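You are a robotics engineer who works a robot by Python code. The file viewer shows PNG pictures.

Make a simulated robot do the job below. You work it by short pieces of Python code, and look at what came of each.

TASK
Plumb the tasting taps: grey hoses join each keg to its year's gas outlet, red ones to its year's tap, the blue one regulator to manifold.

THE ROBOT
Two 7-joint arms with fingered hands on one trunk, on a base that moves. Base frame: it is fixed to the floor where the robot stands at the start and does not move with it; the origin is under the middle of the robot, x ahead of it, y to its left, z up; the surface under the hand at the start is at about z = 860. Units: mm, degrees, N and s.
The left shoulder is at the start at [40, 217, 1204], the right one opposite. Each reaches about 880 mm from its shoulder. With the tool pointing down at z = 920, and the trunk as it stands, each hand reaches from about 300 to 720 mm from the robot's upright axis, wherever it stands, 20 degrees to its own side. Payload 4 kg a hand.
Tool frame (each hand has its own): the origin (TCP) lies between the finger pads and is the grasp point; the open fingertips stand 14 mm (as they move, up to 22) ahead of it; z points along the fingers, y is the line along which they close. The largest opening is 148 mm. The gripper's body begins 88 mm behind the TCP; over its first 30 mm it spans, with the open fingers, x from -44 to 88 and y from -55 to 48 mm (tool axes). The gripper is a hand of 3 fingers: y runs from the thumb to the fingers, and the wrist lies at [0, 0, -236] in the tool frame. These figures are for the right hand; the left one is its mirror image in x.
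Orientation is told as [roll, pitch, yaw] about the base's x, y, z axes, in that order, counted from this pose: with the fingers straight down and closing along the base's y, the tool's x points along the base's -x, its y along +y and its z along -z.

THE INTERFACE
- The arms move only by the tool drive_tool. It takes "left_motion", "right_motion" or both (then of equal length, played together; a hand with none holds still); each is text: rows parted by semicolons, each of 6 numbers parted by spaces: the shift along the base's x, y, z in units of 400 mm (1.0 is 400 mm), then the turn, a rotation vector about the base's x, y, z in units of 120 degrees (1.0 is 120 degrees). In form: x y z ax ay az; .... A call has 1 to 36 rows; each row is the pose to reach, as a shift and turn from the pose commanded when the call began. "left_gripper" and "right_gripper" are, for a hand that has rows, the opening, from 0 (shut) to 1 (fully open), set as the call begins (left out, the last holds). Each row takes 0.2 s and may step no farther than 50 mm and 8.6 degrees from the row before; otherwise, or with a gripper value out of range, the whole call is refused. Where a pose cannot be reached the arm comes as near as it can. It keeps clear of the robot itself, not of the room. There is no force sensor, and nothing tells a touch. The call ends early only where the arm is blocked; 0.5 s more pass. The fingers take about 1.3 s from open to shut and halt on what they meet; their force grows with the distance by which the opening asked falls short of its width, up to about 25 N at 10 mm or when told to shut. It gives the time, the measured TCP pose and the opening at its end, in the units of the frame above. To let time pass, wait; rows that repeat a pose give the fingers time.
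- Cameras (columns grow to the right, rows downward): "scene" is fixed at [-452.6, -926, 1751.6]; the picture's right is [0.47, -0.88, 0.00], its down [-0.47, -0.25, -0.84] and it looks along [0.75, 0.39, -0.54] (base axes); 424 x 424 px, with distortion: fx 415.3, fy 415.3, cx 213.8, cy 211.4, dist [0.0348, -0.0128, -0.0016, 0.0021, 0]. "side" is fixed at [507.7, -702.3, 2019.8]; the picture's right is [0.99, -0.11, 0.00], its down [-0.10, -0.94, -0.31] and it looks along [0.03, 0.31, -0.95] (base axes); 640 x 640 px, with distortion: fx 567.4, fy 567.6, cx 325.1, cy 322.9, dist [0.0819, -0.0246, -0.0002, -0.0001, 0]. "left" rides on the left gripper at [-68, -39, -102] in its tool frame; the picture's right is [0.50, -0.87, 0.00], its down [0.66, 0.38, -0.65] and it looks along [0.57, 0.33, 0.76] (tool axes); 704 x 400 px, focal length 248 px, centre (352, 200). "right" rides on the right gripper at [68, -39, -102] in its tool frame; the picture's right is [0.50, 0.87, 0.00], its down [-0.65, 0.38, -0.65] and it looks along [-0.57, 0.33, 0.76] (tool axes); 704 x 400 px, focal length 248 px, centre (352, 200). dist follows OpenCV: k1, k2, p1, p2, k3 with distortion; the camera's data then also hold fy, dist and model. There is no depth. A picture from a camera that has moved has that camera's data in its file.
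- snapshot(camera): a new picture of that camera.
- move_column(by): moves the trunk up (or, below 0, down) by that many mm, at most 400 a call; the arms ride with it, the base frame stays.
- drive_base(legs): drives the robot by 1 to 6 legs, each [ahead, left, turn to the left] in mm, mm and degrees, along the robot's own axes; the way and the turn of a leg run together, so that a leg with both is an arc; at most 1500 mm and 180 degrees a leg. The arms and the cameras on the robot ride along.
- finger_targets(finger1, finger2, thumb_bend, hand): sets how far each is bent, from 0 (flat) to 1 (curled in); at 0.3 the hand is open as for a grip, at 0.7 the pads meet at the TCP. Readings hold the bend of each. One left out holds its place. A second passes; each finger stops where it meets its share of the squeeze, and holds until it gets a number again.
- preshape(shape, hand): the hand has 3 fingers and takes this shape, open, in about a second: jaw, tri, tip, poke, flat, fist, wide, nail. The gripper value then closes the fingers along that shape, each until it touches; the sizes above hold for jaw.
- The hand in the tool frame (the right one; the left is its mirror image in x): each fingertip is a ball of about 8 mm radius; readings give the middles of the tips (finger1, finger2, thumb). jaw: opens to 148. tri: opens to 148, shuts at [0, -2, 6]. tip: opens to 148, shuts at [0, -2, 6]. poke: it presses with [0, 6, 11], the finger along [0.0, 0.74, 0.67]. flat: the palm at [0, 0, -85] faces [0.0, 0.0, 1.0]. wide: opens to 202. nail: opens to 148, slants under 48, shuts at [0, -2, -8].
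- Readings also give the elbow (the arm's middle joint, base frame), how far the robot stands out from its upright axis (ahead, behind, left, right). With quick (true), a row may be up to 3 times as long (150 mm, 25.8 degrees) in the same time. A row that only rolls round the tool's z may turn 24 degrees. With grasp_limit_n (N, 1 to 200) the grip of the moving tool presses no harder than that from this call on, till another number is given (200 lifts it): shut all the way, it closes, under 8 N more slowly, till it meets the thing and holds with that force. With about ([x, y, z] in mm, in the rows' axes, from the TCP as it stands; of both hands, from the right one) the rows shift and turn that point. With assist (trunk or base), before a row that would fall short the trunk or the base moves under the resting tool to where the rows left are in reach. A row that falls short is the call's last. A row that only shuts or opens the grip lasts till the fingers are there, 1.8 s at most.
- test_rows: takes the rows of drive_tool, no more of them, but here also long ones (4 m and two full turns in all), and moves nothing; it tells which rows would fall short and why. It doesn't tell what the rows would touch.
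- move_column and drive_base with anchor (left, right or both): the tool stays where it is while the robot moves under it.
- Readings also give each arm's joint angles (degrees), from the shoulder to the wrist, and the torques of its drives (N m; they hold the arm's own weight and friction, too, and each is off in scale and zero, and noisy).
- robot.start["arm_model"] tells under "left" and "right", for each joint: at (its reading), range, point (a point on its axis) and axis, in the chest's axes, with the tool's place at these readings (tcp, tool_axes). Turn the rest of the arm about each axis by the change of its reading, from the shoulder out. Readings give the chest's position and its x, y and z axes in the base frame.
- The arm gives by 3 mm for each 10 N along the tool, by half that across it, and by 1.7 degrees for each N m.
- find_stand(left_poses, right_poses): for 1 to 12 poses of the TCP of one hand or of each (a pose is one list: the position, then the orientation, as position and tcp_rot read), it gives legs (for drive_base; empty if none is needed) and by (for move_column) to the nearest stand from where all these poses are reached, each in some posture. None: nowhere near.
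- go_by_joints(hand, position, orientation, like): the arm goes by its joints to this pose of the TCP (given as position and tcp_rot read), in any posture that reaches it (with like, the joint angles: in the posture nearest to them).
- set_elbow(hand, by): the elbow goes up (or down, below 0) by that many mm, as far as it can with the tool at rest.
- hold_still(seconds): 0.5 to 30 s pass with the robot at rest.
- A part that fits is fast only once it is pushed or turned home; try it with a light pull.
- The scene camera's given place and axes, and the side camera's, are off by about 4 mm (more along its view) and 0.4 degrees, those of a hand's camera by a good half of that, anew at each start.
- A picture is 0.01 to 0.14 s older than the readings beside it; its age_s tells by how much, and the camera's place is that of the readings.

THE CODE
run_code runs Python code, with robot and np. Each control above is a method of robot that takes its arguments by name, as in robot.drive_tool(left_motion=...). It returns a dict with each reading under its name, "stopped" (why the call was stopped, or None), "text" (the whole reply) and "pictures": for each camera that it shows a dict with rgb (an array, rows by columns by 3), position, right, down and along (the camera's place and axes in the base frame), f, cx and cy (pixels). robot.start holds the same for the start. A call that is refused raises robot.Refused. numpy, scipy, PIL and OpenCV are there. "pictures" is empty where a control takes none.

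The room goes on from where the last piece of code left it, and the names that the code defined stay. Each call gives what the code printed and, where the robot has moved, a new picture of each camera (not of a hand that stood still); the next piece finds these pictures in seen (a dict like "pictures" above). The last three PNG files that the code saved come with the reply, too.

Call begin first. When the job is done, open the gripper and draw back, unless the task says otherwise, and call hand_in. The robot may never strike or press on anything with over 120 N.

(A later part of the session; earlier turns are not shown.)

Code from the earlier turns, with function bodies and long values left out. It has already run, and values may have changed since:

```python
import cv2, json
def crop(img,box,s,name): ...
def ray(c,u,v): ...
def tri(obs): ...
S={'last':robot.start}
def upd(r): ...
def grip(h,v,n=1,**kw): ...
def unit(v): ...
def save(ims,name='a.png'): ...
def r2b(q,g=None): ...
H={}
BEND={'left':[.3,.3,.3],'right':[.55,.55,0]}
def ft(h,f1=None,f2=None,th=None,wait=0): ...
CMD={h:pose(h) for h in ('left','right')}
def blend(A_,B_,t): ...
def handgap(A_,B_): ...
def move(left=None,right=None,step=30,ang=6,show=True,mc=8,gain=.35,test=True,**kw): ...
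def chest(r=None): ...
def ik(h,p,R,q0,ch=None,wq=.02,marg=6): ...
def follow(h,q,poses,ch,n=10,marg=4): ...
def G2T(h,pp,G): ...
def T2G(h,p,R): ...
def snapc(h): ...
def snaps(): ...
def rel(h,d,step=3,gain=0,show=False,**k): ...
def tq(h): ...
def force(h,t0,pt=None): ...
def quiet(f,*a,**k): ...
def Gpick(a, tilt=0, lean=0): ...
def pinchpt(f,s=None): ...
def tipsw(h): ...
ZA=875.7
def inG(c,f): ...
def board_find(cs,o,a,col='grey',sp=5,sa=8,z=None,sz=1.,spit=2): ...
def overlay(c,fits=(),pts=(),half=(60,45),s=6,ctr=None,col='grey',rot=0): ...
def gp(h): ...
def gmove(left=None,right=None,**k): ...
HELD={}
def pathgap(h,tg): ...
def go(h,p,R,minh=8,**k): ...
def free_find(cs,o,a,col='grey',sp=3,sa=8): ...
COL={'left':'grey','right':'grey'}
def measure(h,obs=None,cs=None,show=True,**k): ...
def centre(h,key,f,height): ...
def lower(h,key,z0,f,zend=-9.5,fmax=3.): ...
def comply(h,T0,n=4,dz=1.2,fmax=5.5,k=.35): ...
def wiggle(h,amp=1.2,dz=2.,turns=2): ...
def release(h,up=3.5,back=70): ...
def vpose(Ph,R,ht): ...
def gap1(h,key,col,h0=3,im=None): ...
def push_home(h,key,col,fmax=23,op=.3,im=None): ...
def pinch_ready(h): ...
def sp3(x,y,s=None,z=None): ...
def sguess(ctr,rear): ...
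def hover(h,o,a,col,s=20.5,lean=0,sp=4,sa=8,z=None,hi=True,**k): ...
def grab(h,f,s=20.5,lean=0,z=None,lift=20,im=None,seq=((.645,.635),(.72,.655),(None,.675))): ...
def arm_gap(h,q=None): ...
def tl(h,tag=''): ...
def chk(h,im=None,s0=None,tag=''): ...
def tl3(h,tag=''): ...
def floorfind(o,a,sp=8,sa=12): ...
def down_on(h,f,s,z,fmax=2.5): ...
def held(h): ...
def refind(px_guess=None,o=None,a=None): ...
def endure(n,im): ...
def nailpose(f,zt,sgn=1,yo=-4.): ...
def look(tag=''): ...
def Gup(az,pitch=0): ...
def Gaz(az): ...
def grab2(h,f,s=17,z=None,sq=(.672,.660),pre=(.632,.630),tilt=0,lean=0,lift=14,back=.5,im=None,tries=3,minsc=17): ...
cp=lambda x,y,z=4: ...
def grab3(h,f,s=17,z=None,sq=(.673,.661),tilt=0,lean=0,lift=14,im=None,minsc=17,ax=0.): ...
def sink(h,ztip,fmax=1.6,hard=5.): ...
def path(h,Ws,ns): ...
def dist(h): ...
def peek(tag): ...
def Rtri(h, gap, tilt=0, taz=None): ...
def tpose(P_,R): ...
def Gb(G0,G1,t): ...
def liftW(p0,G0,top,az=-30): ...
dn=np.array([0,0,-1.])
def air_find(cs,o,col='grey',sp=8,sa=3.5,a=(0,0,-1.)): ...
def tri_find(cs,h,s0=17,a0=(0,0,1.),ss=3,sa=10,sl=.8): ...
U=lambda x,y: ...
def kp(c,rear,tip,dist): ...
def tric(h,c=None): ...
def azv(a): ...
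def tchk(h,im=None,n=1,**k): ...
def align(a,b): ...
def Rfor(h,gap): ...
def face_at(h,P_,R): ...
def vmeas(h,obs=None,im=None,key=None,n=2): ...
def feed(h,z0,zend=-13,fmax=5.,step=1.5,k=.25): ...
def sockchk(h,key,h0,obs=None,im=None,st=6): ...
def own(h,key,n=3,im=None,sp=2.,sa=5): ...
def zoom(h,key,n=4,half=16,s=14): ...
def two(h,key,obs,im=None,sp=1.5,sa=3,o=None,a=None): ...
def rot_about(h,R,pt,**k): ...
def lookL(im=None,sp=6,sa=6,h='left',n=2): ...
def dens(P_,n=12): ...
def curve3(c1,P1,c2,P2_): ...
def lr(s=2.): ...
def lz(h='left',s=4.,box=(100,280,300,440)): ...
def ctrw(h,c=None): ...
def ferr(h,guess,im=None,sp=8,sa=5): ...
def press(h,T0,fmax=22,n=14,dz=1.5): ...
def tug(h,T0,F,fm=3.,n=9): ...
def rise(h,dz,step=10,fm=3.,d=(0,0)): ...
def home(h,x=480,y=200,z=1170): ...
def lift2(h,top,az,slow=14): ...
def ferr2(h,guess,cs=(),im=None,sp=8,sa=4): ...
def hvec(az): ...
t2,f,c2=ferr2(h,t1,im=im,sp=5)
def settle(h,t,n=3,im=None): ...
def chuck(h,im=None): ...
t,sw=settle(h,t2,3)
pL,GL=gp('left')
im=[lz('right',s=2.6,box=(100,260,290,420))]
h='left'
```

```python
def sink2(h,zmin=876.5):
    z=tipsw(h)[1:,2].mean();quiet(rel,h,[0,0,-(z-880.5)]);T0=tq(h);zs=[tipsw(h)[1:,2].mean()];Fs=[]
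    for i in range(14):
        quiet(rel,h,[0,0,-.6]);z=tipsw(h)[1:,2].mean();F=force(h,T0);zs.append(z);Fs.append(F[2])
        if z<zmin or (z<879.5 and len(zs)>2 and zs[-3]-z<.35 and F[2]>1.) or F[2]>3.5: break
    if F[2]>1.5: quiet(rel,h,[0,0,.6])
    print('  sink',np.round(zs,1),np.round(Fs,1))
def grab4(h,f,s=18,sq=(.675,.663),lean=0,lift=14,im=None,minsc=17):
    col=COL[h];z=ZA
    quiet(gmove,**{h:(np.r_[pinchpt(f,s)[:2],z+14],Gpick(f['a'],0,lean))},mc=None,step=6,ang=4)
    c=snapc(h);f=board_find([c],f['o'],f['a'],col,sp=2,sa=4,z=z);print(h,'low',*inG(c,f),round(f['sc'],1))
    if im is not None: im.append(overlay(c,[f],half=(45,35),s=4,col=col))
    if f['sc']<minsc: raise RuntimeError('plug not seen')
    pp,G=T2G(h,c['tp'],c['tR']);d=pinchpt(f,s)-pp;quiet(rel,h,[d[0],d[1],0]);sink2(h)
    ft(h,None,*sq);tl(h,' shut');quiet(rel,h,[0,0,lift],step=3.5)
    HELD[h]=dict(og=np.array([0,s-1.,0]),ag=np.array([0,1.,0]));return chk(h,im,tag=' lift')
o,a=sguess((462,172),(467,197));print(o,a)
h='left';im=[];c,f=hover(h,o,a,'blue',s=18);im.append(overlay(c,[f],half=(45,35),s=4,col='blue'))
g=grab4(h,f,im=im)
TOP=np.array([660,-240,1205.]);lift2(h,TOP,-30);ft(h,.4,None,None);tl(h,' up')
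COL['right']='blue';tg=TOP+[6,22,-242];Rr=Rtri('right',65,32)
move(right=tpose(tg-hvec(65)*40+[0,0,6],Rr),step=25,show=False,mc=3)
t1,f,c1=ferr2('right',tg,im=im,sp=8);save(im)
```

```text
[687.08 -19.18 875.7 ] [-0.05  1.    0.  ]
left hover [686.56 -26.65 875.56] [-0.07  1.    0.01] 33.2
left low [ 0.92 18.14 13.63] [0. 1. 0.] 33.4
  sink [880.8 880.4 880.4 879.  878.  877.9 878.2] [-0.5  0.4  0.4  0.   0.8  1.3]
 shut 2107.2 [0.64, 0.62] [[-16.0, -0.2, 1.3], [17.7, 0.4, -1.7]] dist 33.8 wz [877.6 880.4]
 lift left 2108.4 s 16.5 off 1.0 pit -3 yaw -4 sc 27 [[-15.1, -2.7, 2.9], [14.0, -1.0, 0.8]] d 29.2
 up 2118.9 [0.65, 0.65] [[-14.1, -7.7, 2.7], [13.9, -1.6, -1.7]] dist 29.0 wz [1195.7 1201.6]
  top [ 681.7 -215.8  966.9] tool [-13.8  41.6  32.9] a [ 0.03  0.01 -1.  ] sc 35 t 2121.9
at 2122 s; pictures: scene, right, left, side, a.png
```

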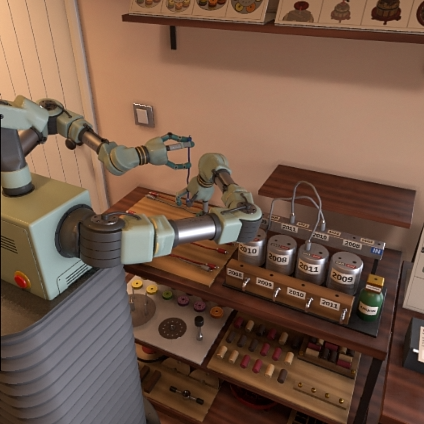

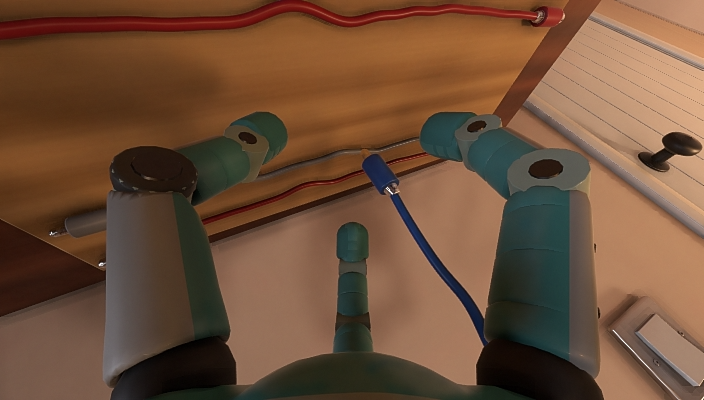

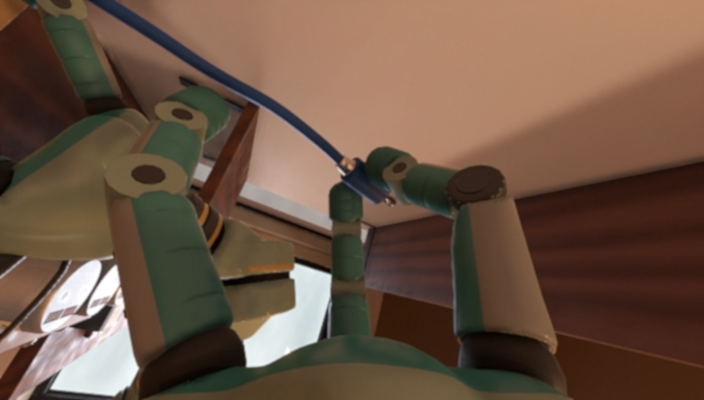

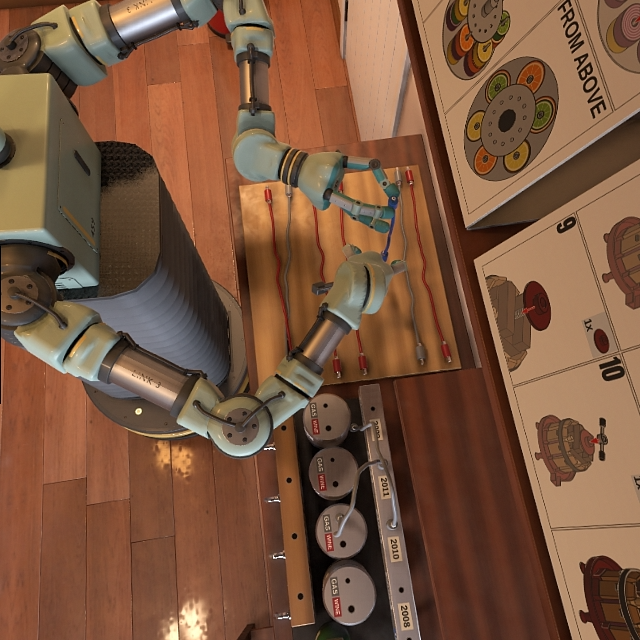

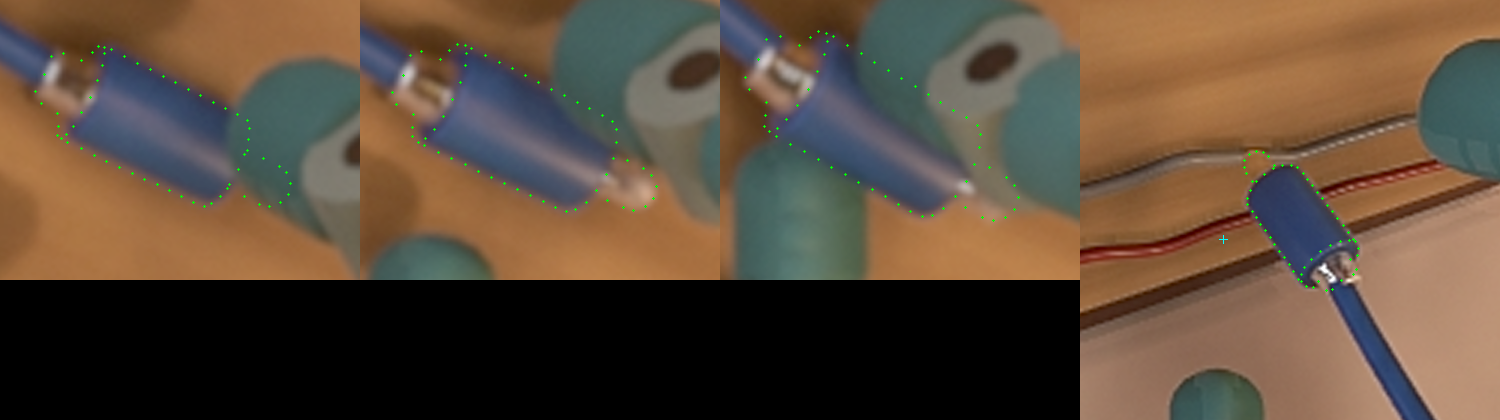

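```python
def take(h,t1,gap,up=8,sq=.72,im=None,maxsw=7):
    rel(h,t1+[0,0,up]-hvec(gap)*8-ctrw(h),step=12,gain=.3)
    t,sw=settle(h,t1,3);print('  swing',sw.round(1))
    if sw[:2].max()>maxsw: print('  too much swing');return False
    d=t+[0,0,up]-ctrw(h);print('  trim',d.round(1));quiet(rel,h,d,step=4)
    ft(h,.645,.645,.64)
    if im is not None: im.append(lz(h,s=2.6,box=(100,260,290,420)))
    ft(h,sq,sq,sq-.005)
    t=np.array(S['last'][h+'_fingertips']);print('  chuck r',np.hypot(t[:,0],t[:,1]).round(1))
    if im is not None: im.append(lz(h,s=2.6,box=(100,260,290,420)))
    BEND[h]=[.68]*3;return True
im=[];ok=take('right',t1,65,im=im);tl('left',' ');save(im)
```

```text
top [ 681.6 -215.1  964.6] tool [-0.2  3.  17.5] a [-0.04 -0.04 -1.  ] sc 39 t 2123.7
  top [ 682.6 -214.7  964. ] tool [-1.1  3.1 18.7] a [-0.07 -0.05 -1.  ] sc 39 t 2124.2
  top [ 682.  -215.   964.5] tool [-0.6  3.2 18.1] a [-0.05 -0.04 -1.  ] sc 39 t 2124.7
  swing [1.  0.4 0.6]
  trim [ 4.5  8.2 -1.1]
[[18, 9, 6], [-18, 10, 6], [0, -19, 6]]
  chuck r [9.9 9.6 8.3]
[[9, 4, 5], [-9, 4, 6], [0, -8, 6]]
  2127.7 [0.66, 0.64] [[-12.7, -6.5, 2.4], [13.7, -1.2, -1.6]] dist 27.2 wz [1196.9 1202. ]
at 2128 s; pictures: scene, right, side, a.png
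```

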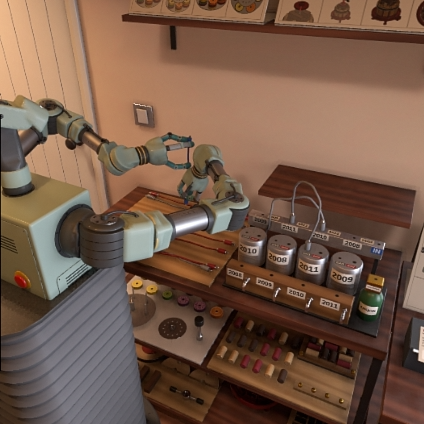

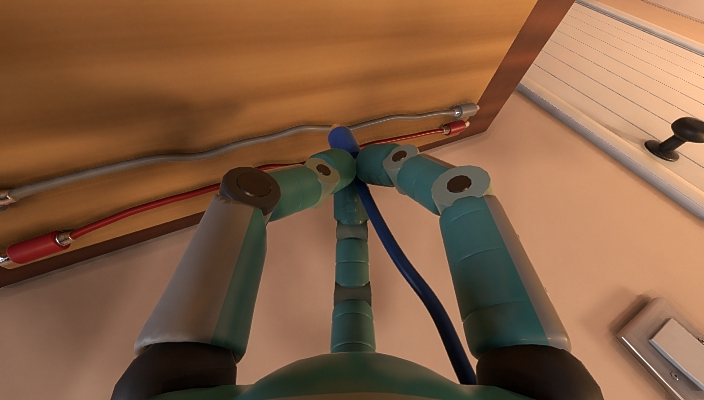

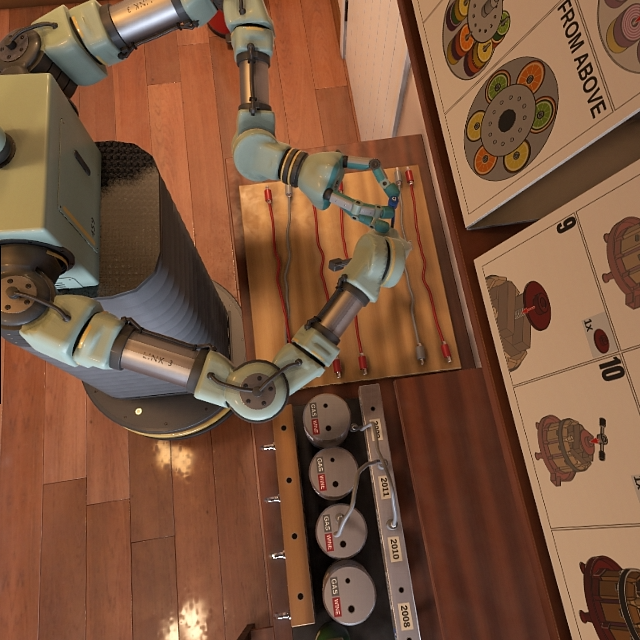

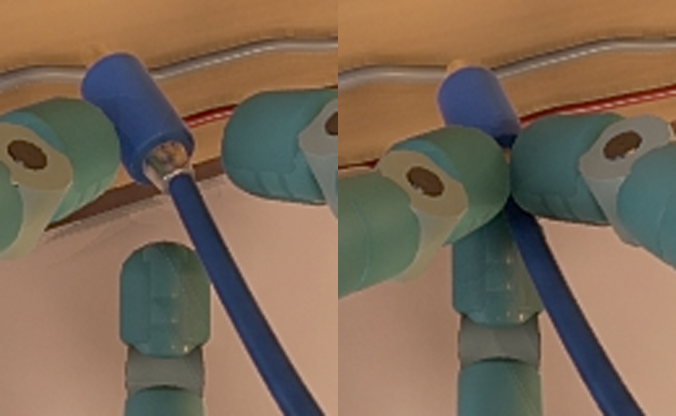

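```python
pL,GL=gp('left');im=[]
move(left=G2T('left',[670,-190,1130],GL),right=tpose([630,-290,1000],Rtri('right',65,22)),step=18,show=False,mc=3)
tl('left',' ');im.append(lz('right',s=2,box=(100,300,290,440)))
move(left=G2T('left',[660,-170,1050],GL),right=tpose([605,-305,1110],Rtri('right',65,10)),step=18,show=False,mc=3)
tl('left',' ');im.append(lz('right',s=2,box=(100,300,290,440)))
ft('left',.3,.45,.45);im.append(lz('right',s=2,box=(100,300,290,440)))
rel('left',-GL[:,2]*70+[0,20,0],step=15,gain=.3);upd(robot.hold_still(seconds=1));im.append(lz('right',s=2,box=(100,300,290,440)));save(im)
```

```text
Traceback (most recent call last):
  File "code254", line 2, in <module>
    move(left=G2T('left',[670,-190,1130],GL),right=tpose([630,-290,1000],Rtri('right',65,22)),step=18,show=False,mc=3)
    ~~~~^^^^^^^^^^^^^^^^^^^^^^^^^^^^^^^^^^^^^^^^^^^^^^^^^^^^^^^^^^^^^^^^^^^^^^^^^^^^^^^^^^^^^^^^^^^^^^^^^^^^^^^^^^^^^^
  File "code16", line 75, in move
    if w<10: raise RuntimeError('hands %.0f'%w)
             ^^^^^^^^^^^^^^^^^^^^^^^^^^^^^^^^^^
RuntimeError: hands 5
at 2128 s; pictures: none, as the robot has not moved
```

```python
TL,TR=G2T('left',[670,-190,1130],GL),tpose([630,-290,1000],Rtri('right',65,22))
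print([round(handgap(blend(CMD['left'],TL,t),blend(CMD['right'],TR,t))) for t in np.linspace(0,1,6)])
move(left=TL,right=TR,step=18,show=False,mc=None)
tl('left',' ');im.append(lz('right',s=2,box=(100,300,290,440)))
move(left=G2T('left',[660,-170,1050],GL),right=tpose([605,-305,1110],Rtri('right',65,10)),step=18,show=False,mc=3)
tl('left',' ');im.append(lz('right',s=2,box=(100,300,290,440)))
ft('left',.3,.45,.45);im.append(lz('right',s=2,box=(100,300,290,440)))
rel('left',-GL[:,2]*70+[0,20,0],step=15,gain=.3);upd(robot.hold_still(seconds=1));im.append(lz('right',s=2,box=(100,300,290,440)));save(im)
```

```text
[7, 9, 21, 45, 58, 72]
  2129.6 [0.68, 0.66] [[-10.3, -6.4, 1.9], [12.6, -2.2, 0.6]] dist 23.4 wz [1124.8 1129. ]
[[9, 4, 5], [-10, 4, 6], [0, -8, 6]]
  2132.4 [0.68, 0.66] [[-10.3, -6.4, 1.9], [12.6, -2.2, 0.6]] dist 23.4 wz [1045.7 1049.9]
[[9, 4, 5], [-10, 5, 5], [0, -8, 6]]
[[9, 4, 5], [-10, 5, 5], [0, -8, 6]]
[[9, 4, 5], [-10, 5, 5], [0, -8, 6]]
at 2137 s; pictures: scene, right, left, side, a.png
```

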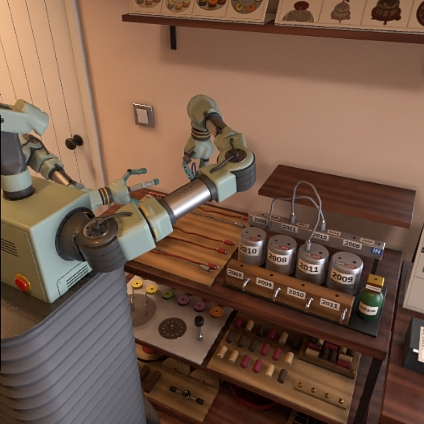

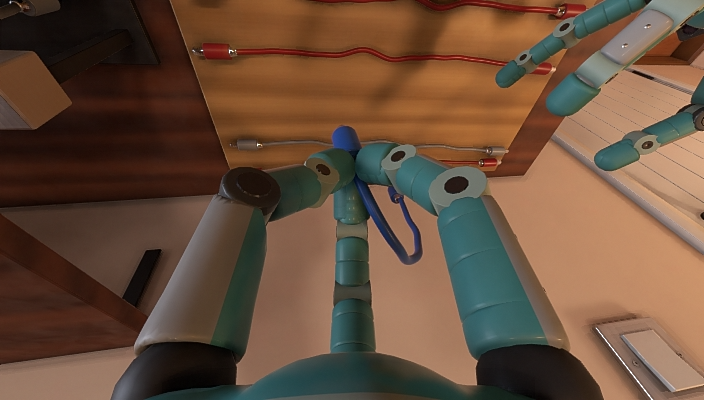

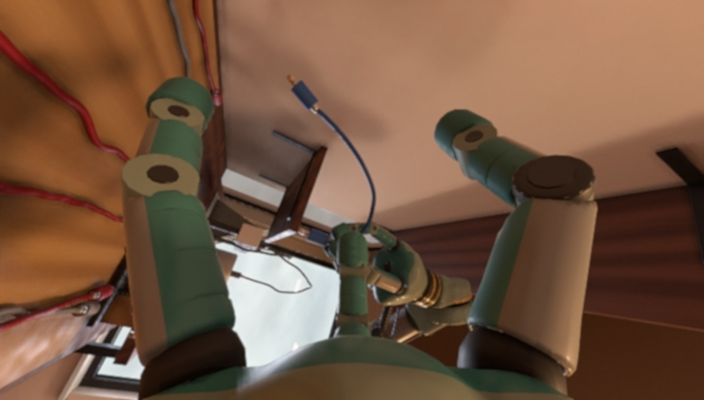

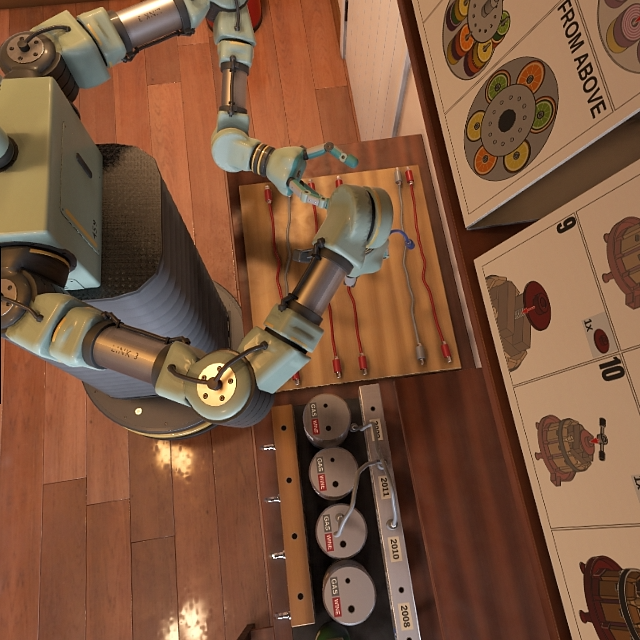

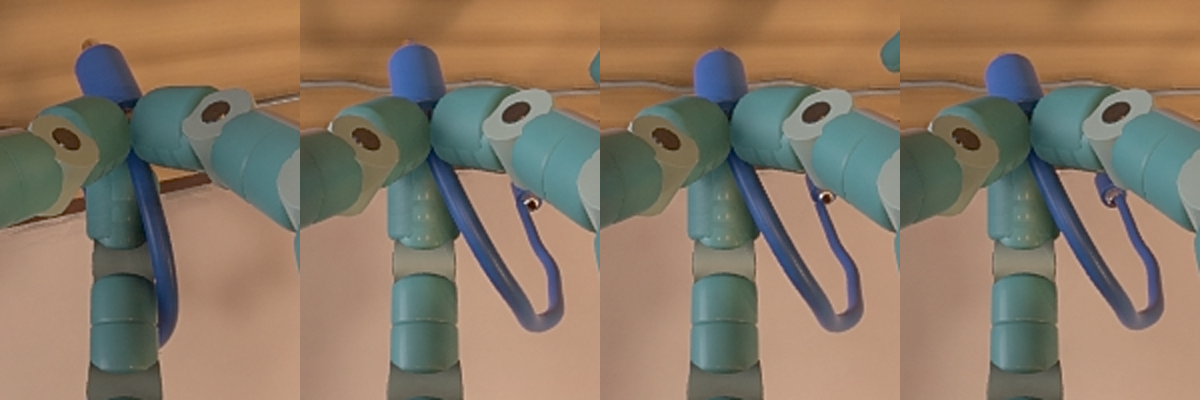

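```python
grip('left',.5);BEND['left']=[.51]*3
move(left=tpose([530,-40,1080],Rtri('left',-60,20)),step=25,show=False)
move(right=tpose([590,-330,1110],Rtri('right',115,5)),step=6,ang=3,show=False)
def stand(b,z=1193): return (np.array([b[0]+1,b[1],z]),np.eye(3))
print(chest())
PM5,PR=r2b(H['M5']),r2b(H['REG'])
for b in ((20,-750),(20,-820),(60,-780)):
  for z in (1193,1260):
    ch=stand(b,z);o_=[]
    for h,W in (('right',[vpose(PM5,Rtri('right',122,0),160),vpose(PM5,Rtri('right',122,0),33)]),('left',[tpose([500,-790,1130],Rtri('left',-45,15)),vpose(PR,Rtri('left',0,0),100),vpose(PR,Rtri('left',0,0),33)])):
        q,e=ik(h,*W[0],[100,25,-80,90,135,-110,0 if h=='right' else 60],ch);q2,e2=follow(h,q,W[1:],ch,n=4);o_+=[round(max(e,e2),1),np.round(q).astype(int).tolist(),np.round(q2).astype(int).tolist()]
    print(b,z,*o_)
```

```text
(array([  51.9, -146.7, 1196.8]), array([[ 1.,  0.,  0.],
       [-0.,  1., -0.],
       [-0., -0.,  1.]]))
(20, -750) 1193 0.0 [111, 14, -85, 48, 157, -145, -27] [96, 20, -79, 66, 138, -132, -28] 0.0 [107, 13, -82, 95, 133, -107, 73] [106, -15, -100, 60, 143, -104, 105]
(20, -750) 1260 0.0 [104, 18, -82, 59, 147, -136, -28] [89, 22, -78, 69, 129, -125, -31] 0.0 [99, 14, -83, 100, 123, -104, 75] [97, -15, -99, 62, 133, -101, 107]
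(20, -820) 1193 0.0 [111, 4, -83, 40, 156, -145, -25] [96, 12, -79, 60, 137, -131, -25] 0.0 [107, 23, -81, 102, 135, -109, 70] [107, -3, -101, 76, 141, -101, 107]
(20, -820) 1260 0.0 [104, 9, -82, 54, 146, -135, -26] [90, 13, -80, 64, 128, -123, -28] 0.0 [98, 24, -82, 107, 125, -106, 72] [98, -2, -100, 78, 130, -99, 109]
(60, -780) 1193 3.8 [114, 18, -88, 65, 158, -136, -21] [99, 22, -84, 78, 141, -125, -21] 0.0 [109, 19, -82, 107, 134, -106, 78] [109, -8, -101, 78, 141, -97, 112]
(60, -780) 1260 0.0 [106, 20, -85, 72, 149, -132, -20] [90, 23, -81, 81, 131, -122, -22] 0.0 [100, 19, -83, 112, 124, -104, 81] [99, -8, -100, 80, 131, -96, 115]
at 2152 s; pictures: scene, right, left, side
```

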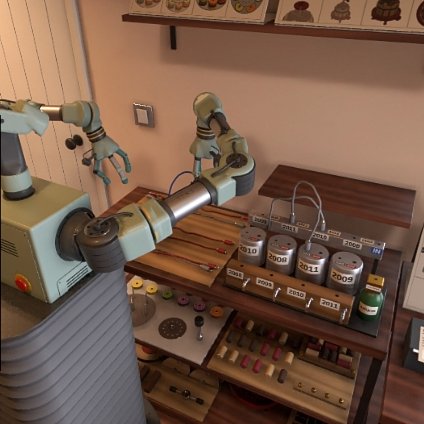

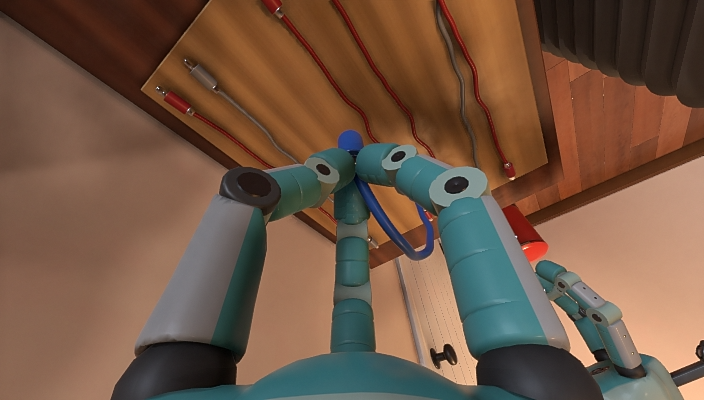

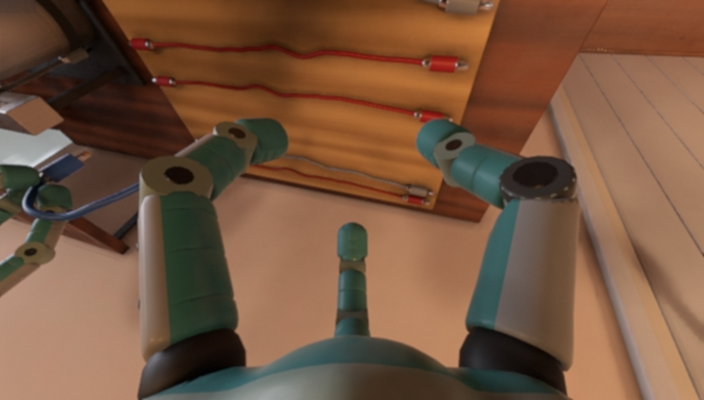

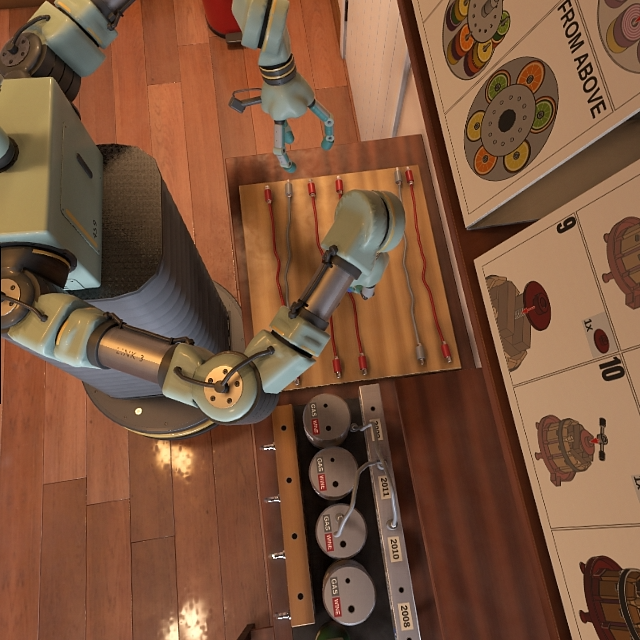

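```python
h='left';COL[h]='blue';tg=np.array([567,-200,1050.]);gapL=-80
move(left=tpose(tg-hvec(gapL)*70+[0,0,8],Rtri(h,gapL,15)),step=20,show=False)
c=snapc(h);save(overlay(c,pts=[tg],half=(200,140),s=2,ctr=(352,180)))
```

```text
at 2157 s; pictures: scene, left, side, a.png
```

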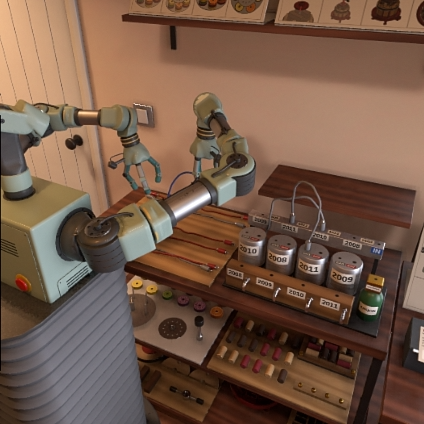

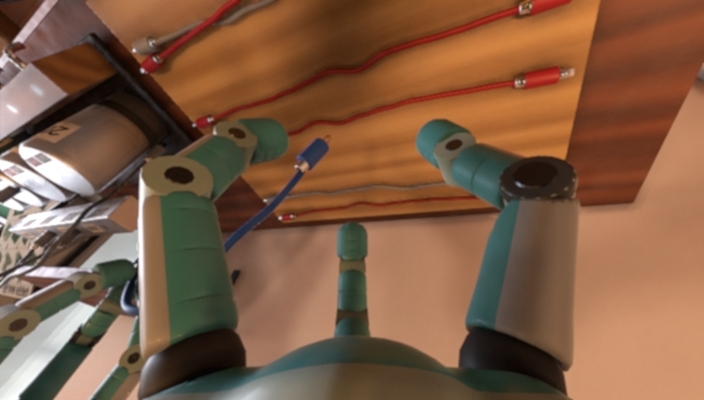

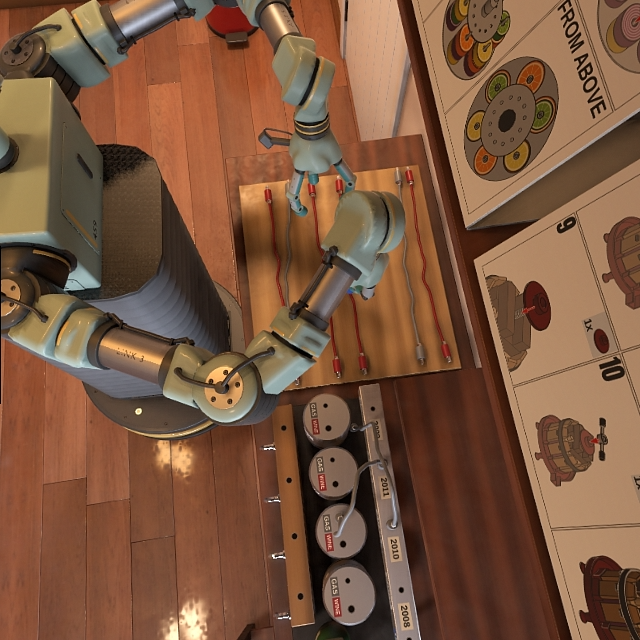

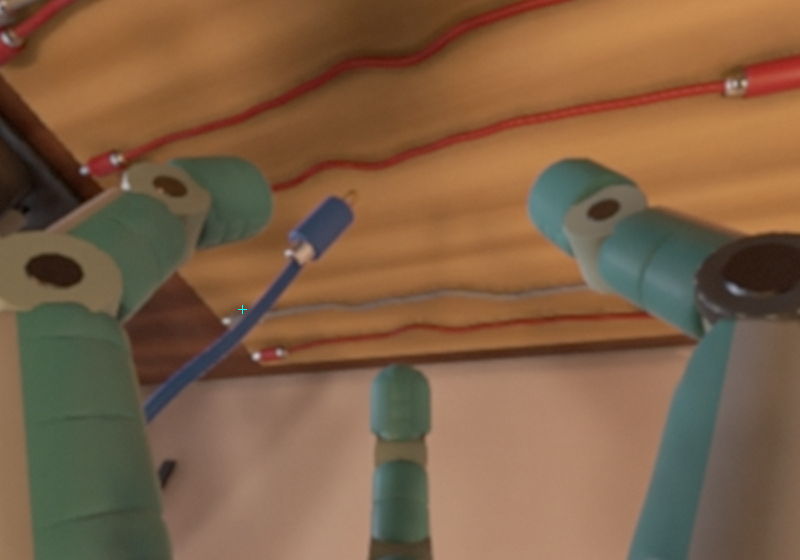

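```python
def from_px(h,u,v,ds=(130,160,195,235,280),c=None):
    c=c or snapc(h);o_,d_=ray(c,u,v);best=None
    for D in ds:
        f=air_find([c],o_+d_*D+[0,0,-33.7],COL[h],sp=D*.035,sa=4)
        if best is None or f['sc']>best['sc']: best=f
    t=best['o']-best['a']*33.7;print('  from_px',t.round(1),'sc %.0f'%best['sc'],'D %.0f'%np.linalg.norm(t-o_));return t,c
t1,c1=from_px(h,300.5,169.5)
T=tpose(t1-hvec(gapL)*35+[0,0,8],CMD[h][1]);print(handgap(T,CMD['right']),handgap(tpose(t1+[0,0,8],CMD[h][1]),CMD['right']))
move(left=T,step=12,show=False);im=[];t2,f,c2=ferr2(h,t1,[c1],im=im,sp=5);save(im)
```

```text
from_px [ 565.8 -189.7 1017.4] sc 32 D 199
123.22029663739704 89.78347355789076
  top [ 575.2 -202.9 1000.1] tool [ 6.8 42.3 43. ] a [ 0.17  0.02 -0.98] sc 20 t 2165.0
at 2165 s; pictures: scene, left, side, a.png
```

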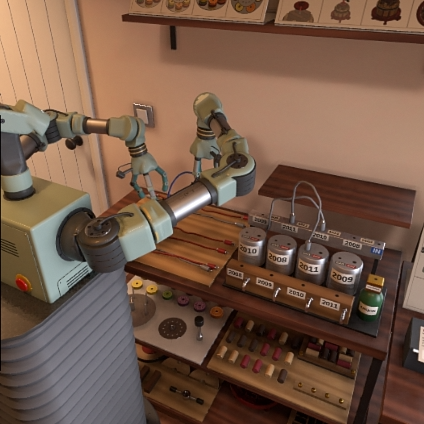

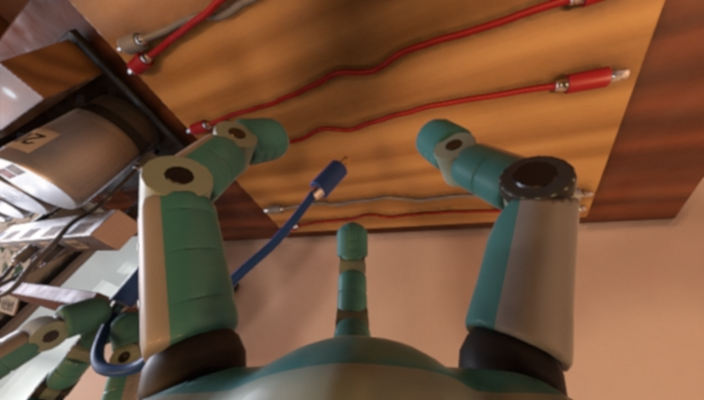

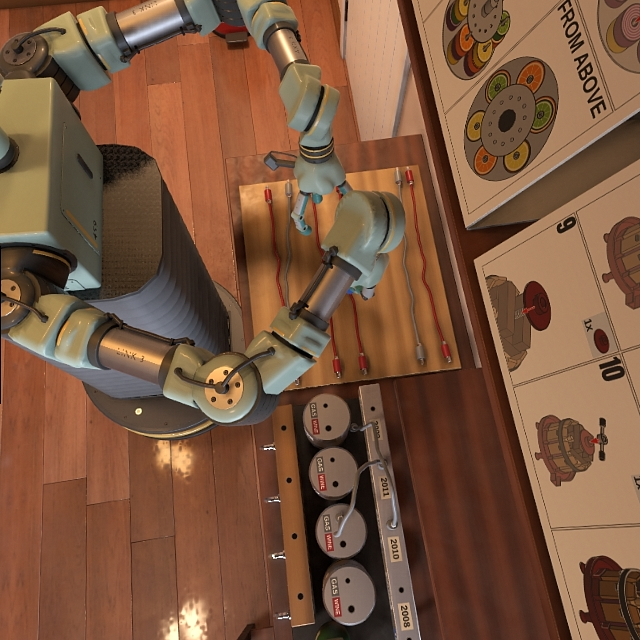

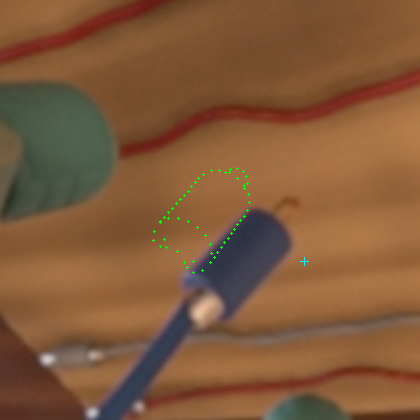

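```python
def blob(c,col,near,rad=60):
    x=c['rgb'].astype(float);r,g,b=x[...,0],x[...,1],x[...,2]
    m={'blue':(b>r*1.05)&(b>g*1.12),'red':(r>g*2.3)&(r>b*2.)&(r>50)}[col].astype(np.uint8)
    dt=cv2.distanceTransform(m,cv2.DIST_L2,5);Y,X=np.mgrid[:m.shape[0],:m.shape[1]];dt[(X-near[0])**2+(Y-near[1])**2>rad**2]=0
    w=np.maximum(0,dt-dt.max()*.7);return np.array([(X*w).sum(),(Y*w).sum()])/w.sum(),dt.max()
T=[]
for i in range(8):
    c=snapc(h);uv,rr=blob(c,'blue',(330,178));o_,d_=ray(c,*uv);m=o_+d_*175
    f=air_find([c],m+[0,0,-13.3],'blue',sp=6,sa=6);t=f['o']-f['a']*33.7;T.append(t);print(S['last']['t'],uv.round(1),round(rr,1),t.round(1),f['a'].round(2),round(f['sc']))
    upd(robot.hold_still(seconds=.5))
```

```text
2165.0 [328.  172.9] 9.2 [ 572.5 -187.3 1016.2] [ 0.26 -0.02 -0.96] 32
2169.0 [326. 169.] 9.2 [ 569.2 -187.8 1016.4] [ 0.24 -0.02 -0.97] 33
2169.6 [328.9 173.5] 9.2 [ 572.5 -187.3 1016.8] [ 0.27 -0.02 -0.96] 32
2170.2 [325.6 168.7] 9.2 [ 568.9 -187.9 1016.2] [ 0.24 -0.02 -0.97] 32
2171.5 [325.5 168.7] 9.2 [ 569.2 -188.1 1015.9] [ 0.23 -0.02 -0.97] 33
2172.0 [328.2 172.3] 9.2 [ 571.5 -187.2 1016.7] [ 0.26 -0.02 -0.96] 32
2172.7 [326.7 170.2] 9.2 [ 569.2 -186.8 1017.1] [ 0.26 -0.03 -0.97] 33
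2173.3 [327.9 171.9] 9.2 [ 571.4 -187.3 1016.6] [ 0.26 -0.03 -0.97] 32
at 2174 s; pictures: scene, side
```

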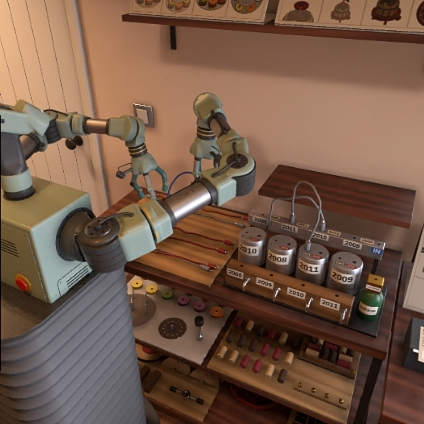

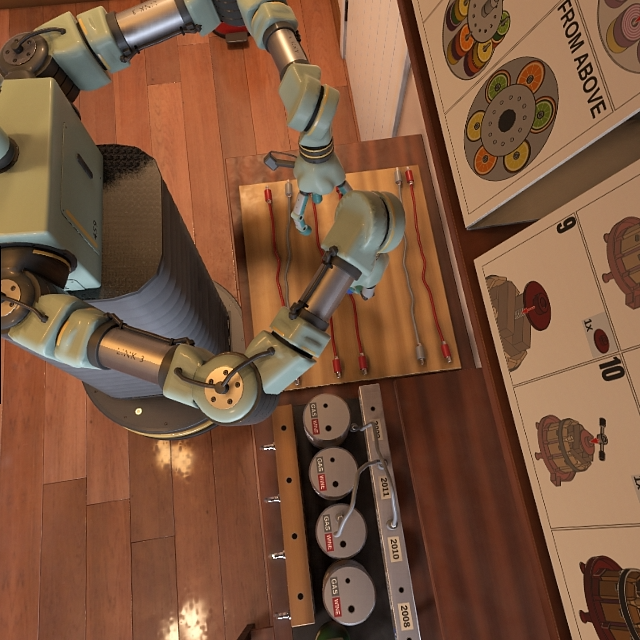

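```python
t1=np.mean(T,0);rel(h,t1+[0,0,8]-hvec(gapL)*10-ctrw(h),step=8,gain=.3)
c=snapc(h);f1=air_find([c],t1+[0,0,-33.7],'blue',sp=6,sa=8);f2=air_find([c],t1+[0,0,-33.7],'blue',sp=6,sa=.5)
for f in (f1,f2): print((f['o']-f['a']*33.7).round(1),f['a'].round(2),f['sc'])
save([overlay(c,[f1],pts=[ctrw(h,c)],half=(45,45),s=6,col='blue'),overlay(c,[f2],half=(45,45),s=6,col='blue')])
```

```text
[ 570.3 -189.  1017.9] [ 0.24  0.05 -0.97] 33.92963406263666
[ 583.3 -193.7 1005.1] [ 0.01  0.01 -1.  ] 21.279745270339596
at 2175 s; pictures: scene, left, side, a.png
```

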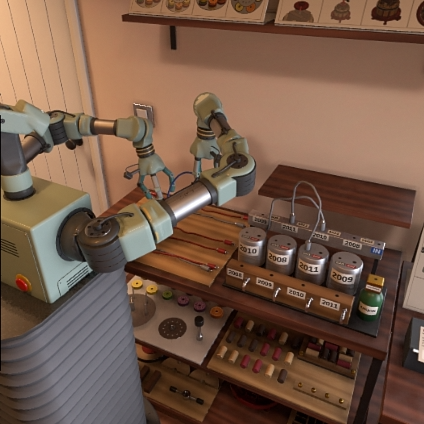

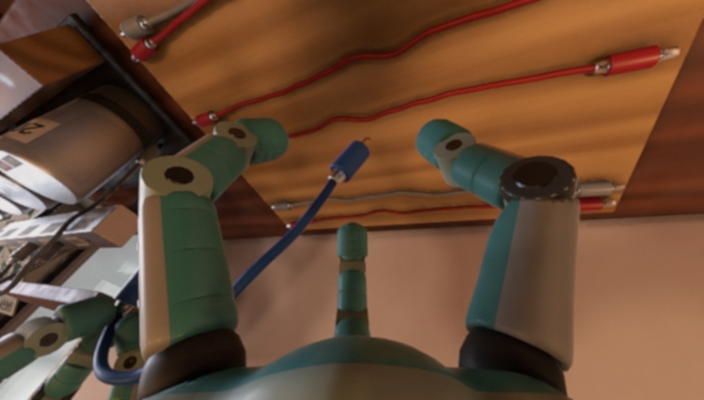

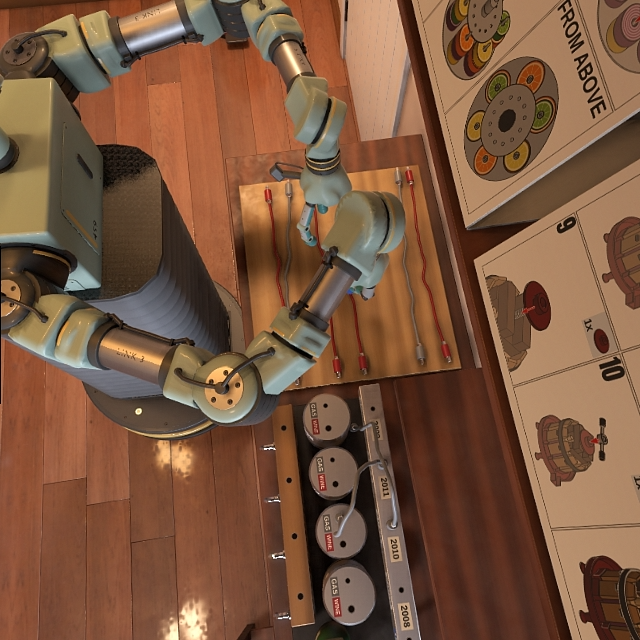

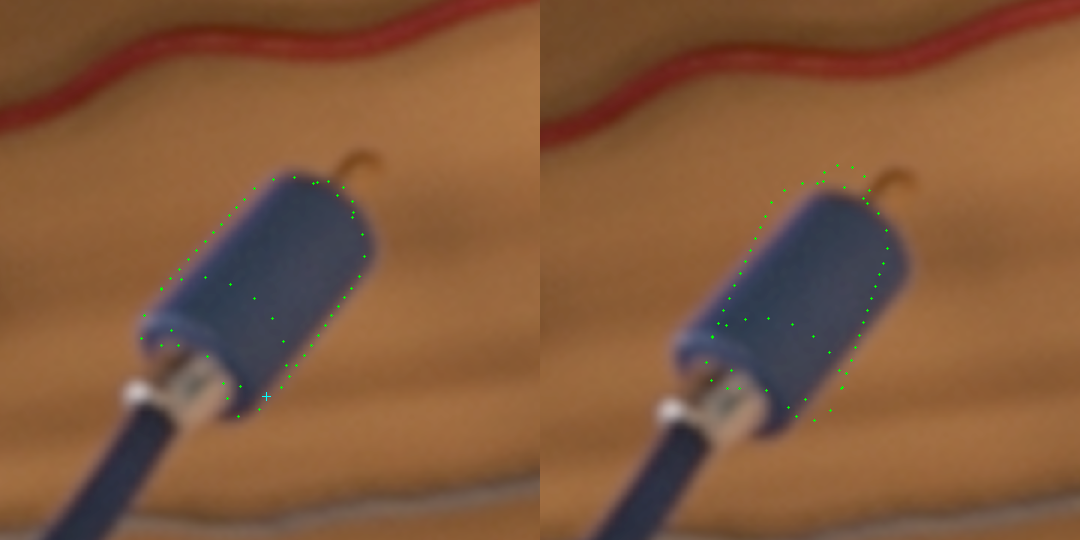

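```python
def wide(cs,u,v,col,ds=(130,160,195),c=None):
    c=c or cs[-1];o_,d_=ray(c,u,v);best=None
    for D in ds:
        for a0 in ([0,0,-1.],unit(np.array([0,0,-1.])+.7*unit([d_[0],d_[1],0]))):
            f=air_find(cs,o_+d_*D+np.array(a0)*13,col,sp=D*.04,sa=14,a=a0)
            if best is None or f['sc']>best['sc']: best=f
    print('  top',(best['o']-best['a']*33.7).round(1),'a',best['a'].round(2),'sc %.0f'%best['sc']);return best
uv,_=blob(c,'blue',(350,160));f=wide([c],*uv,'blue');f12=wide([c2,c],*uv,'blue')
cr=snapc('right');sc_=robot.snapshot(camera='scene')['pictures']['scene']
save([overlay(c,[f],pts=[ctrw(h,c)],half=(45,45),s=6,col='blue'),overlay(cr,[f],half=(60,60),s=4,col='blue'),overlay(sc_,[f],half=(40,40),s=6,col='blue')]);print(ctrw(h),ctrw('right'))
```

```text
top [ 561.2 -175.8 1014. ] a [ 0.49 -0.34 -0.8 ] sc 36
  top [ 574.4 -182.   997.7] a [ 0.52 -0.33 -0.79] sc 30
[ 568.38 -178.01 1024.6 ] [ 590.75 -332.73 1110.12]
at 2175 s; pictures: a.png
```

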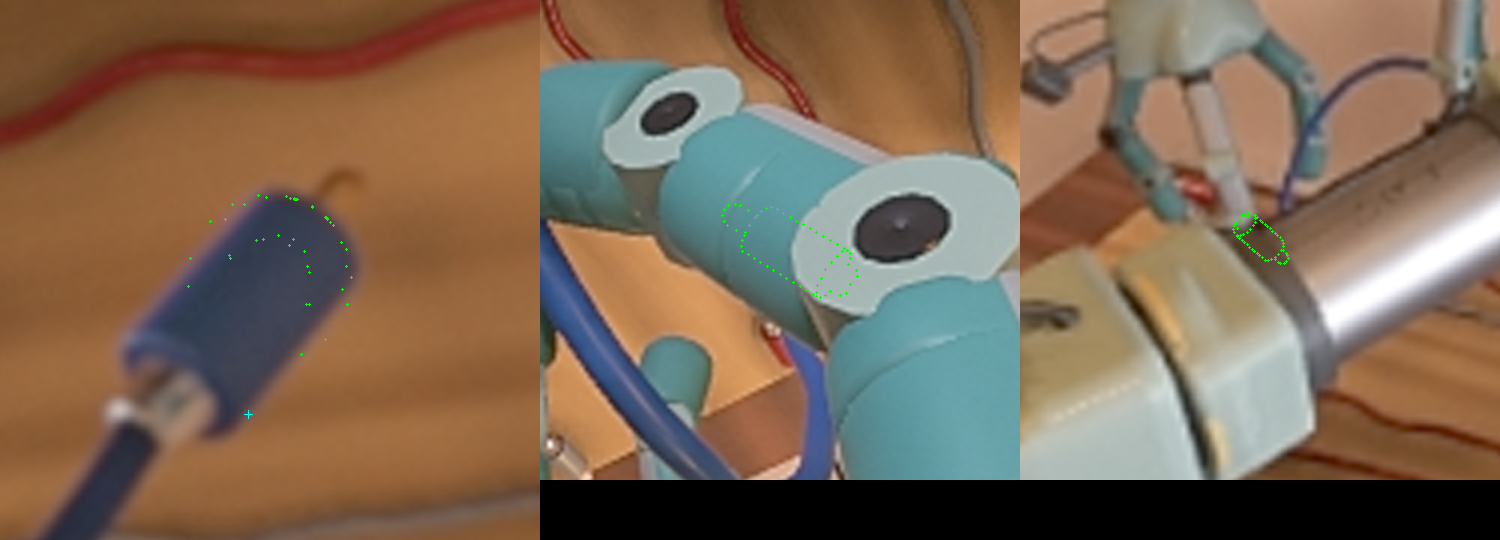

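```python
o_,d_=ray(c,336.5,179);print(o_,d_)
t,err=tri([(c1,300.5,169.5),(c2,316.5,195),(c,336,179.5)]);print(t,err)
res=[]
for az in range(0,360,45):
    for tl_ in (20,45,70):
        a0=hvec(az)*np.sin(np.radians(tl_))+dn*np.cos(np.radians(tl_))
        o_,d_=ray(c,336,179.5);f=air_find([c],o_+d_*195+a0*33.7,'blue',sp=6,sa=10,a=a0);res.append(f)
res.sort(key=lambda f:-f['sc'])
for f in res[:4]: print((f['o']-f['a']*33.7).round(1),f['a'].round(2),round(f['sc']))
f=res[0];save([overlay(c,[f],pts=[ctrw(h,c)],half=(45,45),s=6,col='blue'),overlay(cr,[f],half=(60,60),s=4,col='blue'),overlay(sc_,[f],half=(40,40),s=6,col='blue')])
```

```text
[ 487.64 -122.84 1121.39] [ 0.57 -0.45 -0.69]
[ 566.12 -183.05 1027.98] [1.56 3.54 1.99]
[ 589.5 -207.5  998.6] [-0.08  0.47 -0.88] 35
[ 589.6 -207.5  998.5] [-0.08  0.47 -0.88] 35
[ 589.9 -207.9  998. ] [-0.08  0.48 -0.87] 35
[ 590.1 -207.9  998. ] [-0.1   0.48 -0.87] 34
at 2175 s; pictures: a.png
```

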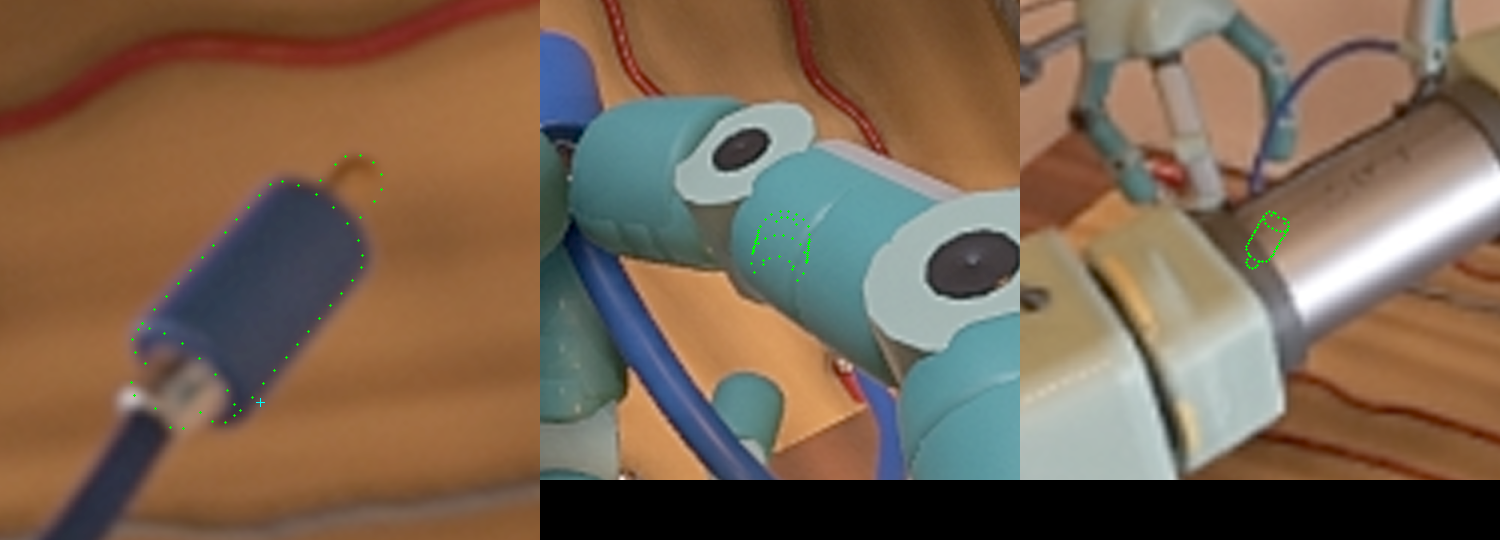

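```python
DA={'left':f['a'].copy(),'right':dn.copy()}
def ferr2(h,guess,cs=(),im=None,sp=8,sa=7):
    c=snapc(h);a=DA[h];f=air_find(list(cs)+[c],np.array(guess)+a*33.7,COL[h],sp=sp,sa=sa,a=a);t2=f['o']-f['a']*33.7;DA[h]=f['a']
    print('  top',t2.round(1),'tool',(c['tR'].T@(t2-c['tp'])).round(1),'a',f['a'].round(2),'sc %.0f'%f['sc'],'t',S['last']['t'])
    if im is not None: im.append(overlay(c,[f],pts=[ctrw(h,c)],half=(60,60),s=4,col=COL[h]))
    return t2,f,c
t1=np.array([586,-204,1003.]);R=Rtri(h,-88,7)
print(handgap(tpose(t1-DA[h]*8,R),CMD['right']))
move(left=tpose(t1-DA[h]*8+[0,18,0],R),step=8,ang=3,show=False)
im=[];t2,f,c3=ferr2(h,t1,im=im,sp=5);t2,f,c4=ferr2(h,t2,[c],im=im,sp=3);save(im)
```

```text
53.126395103590454
  top [ 585.6 -205.1 1002.2] tool [-0.8 13.9 15.4] a [-0.05  0.47 -0.88] sc 37 t 2176.5
  top [ 583.8 -203.4 1004.9] tool [-2.5 12.6 12.5] a [-0.02  0.43 -0.9 ] sc 37 t 2176.5
at 2177 s; pictures: scene, left, side, a.png
```

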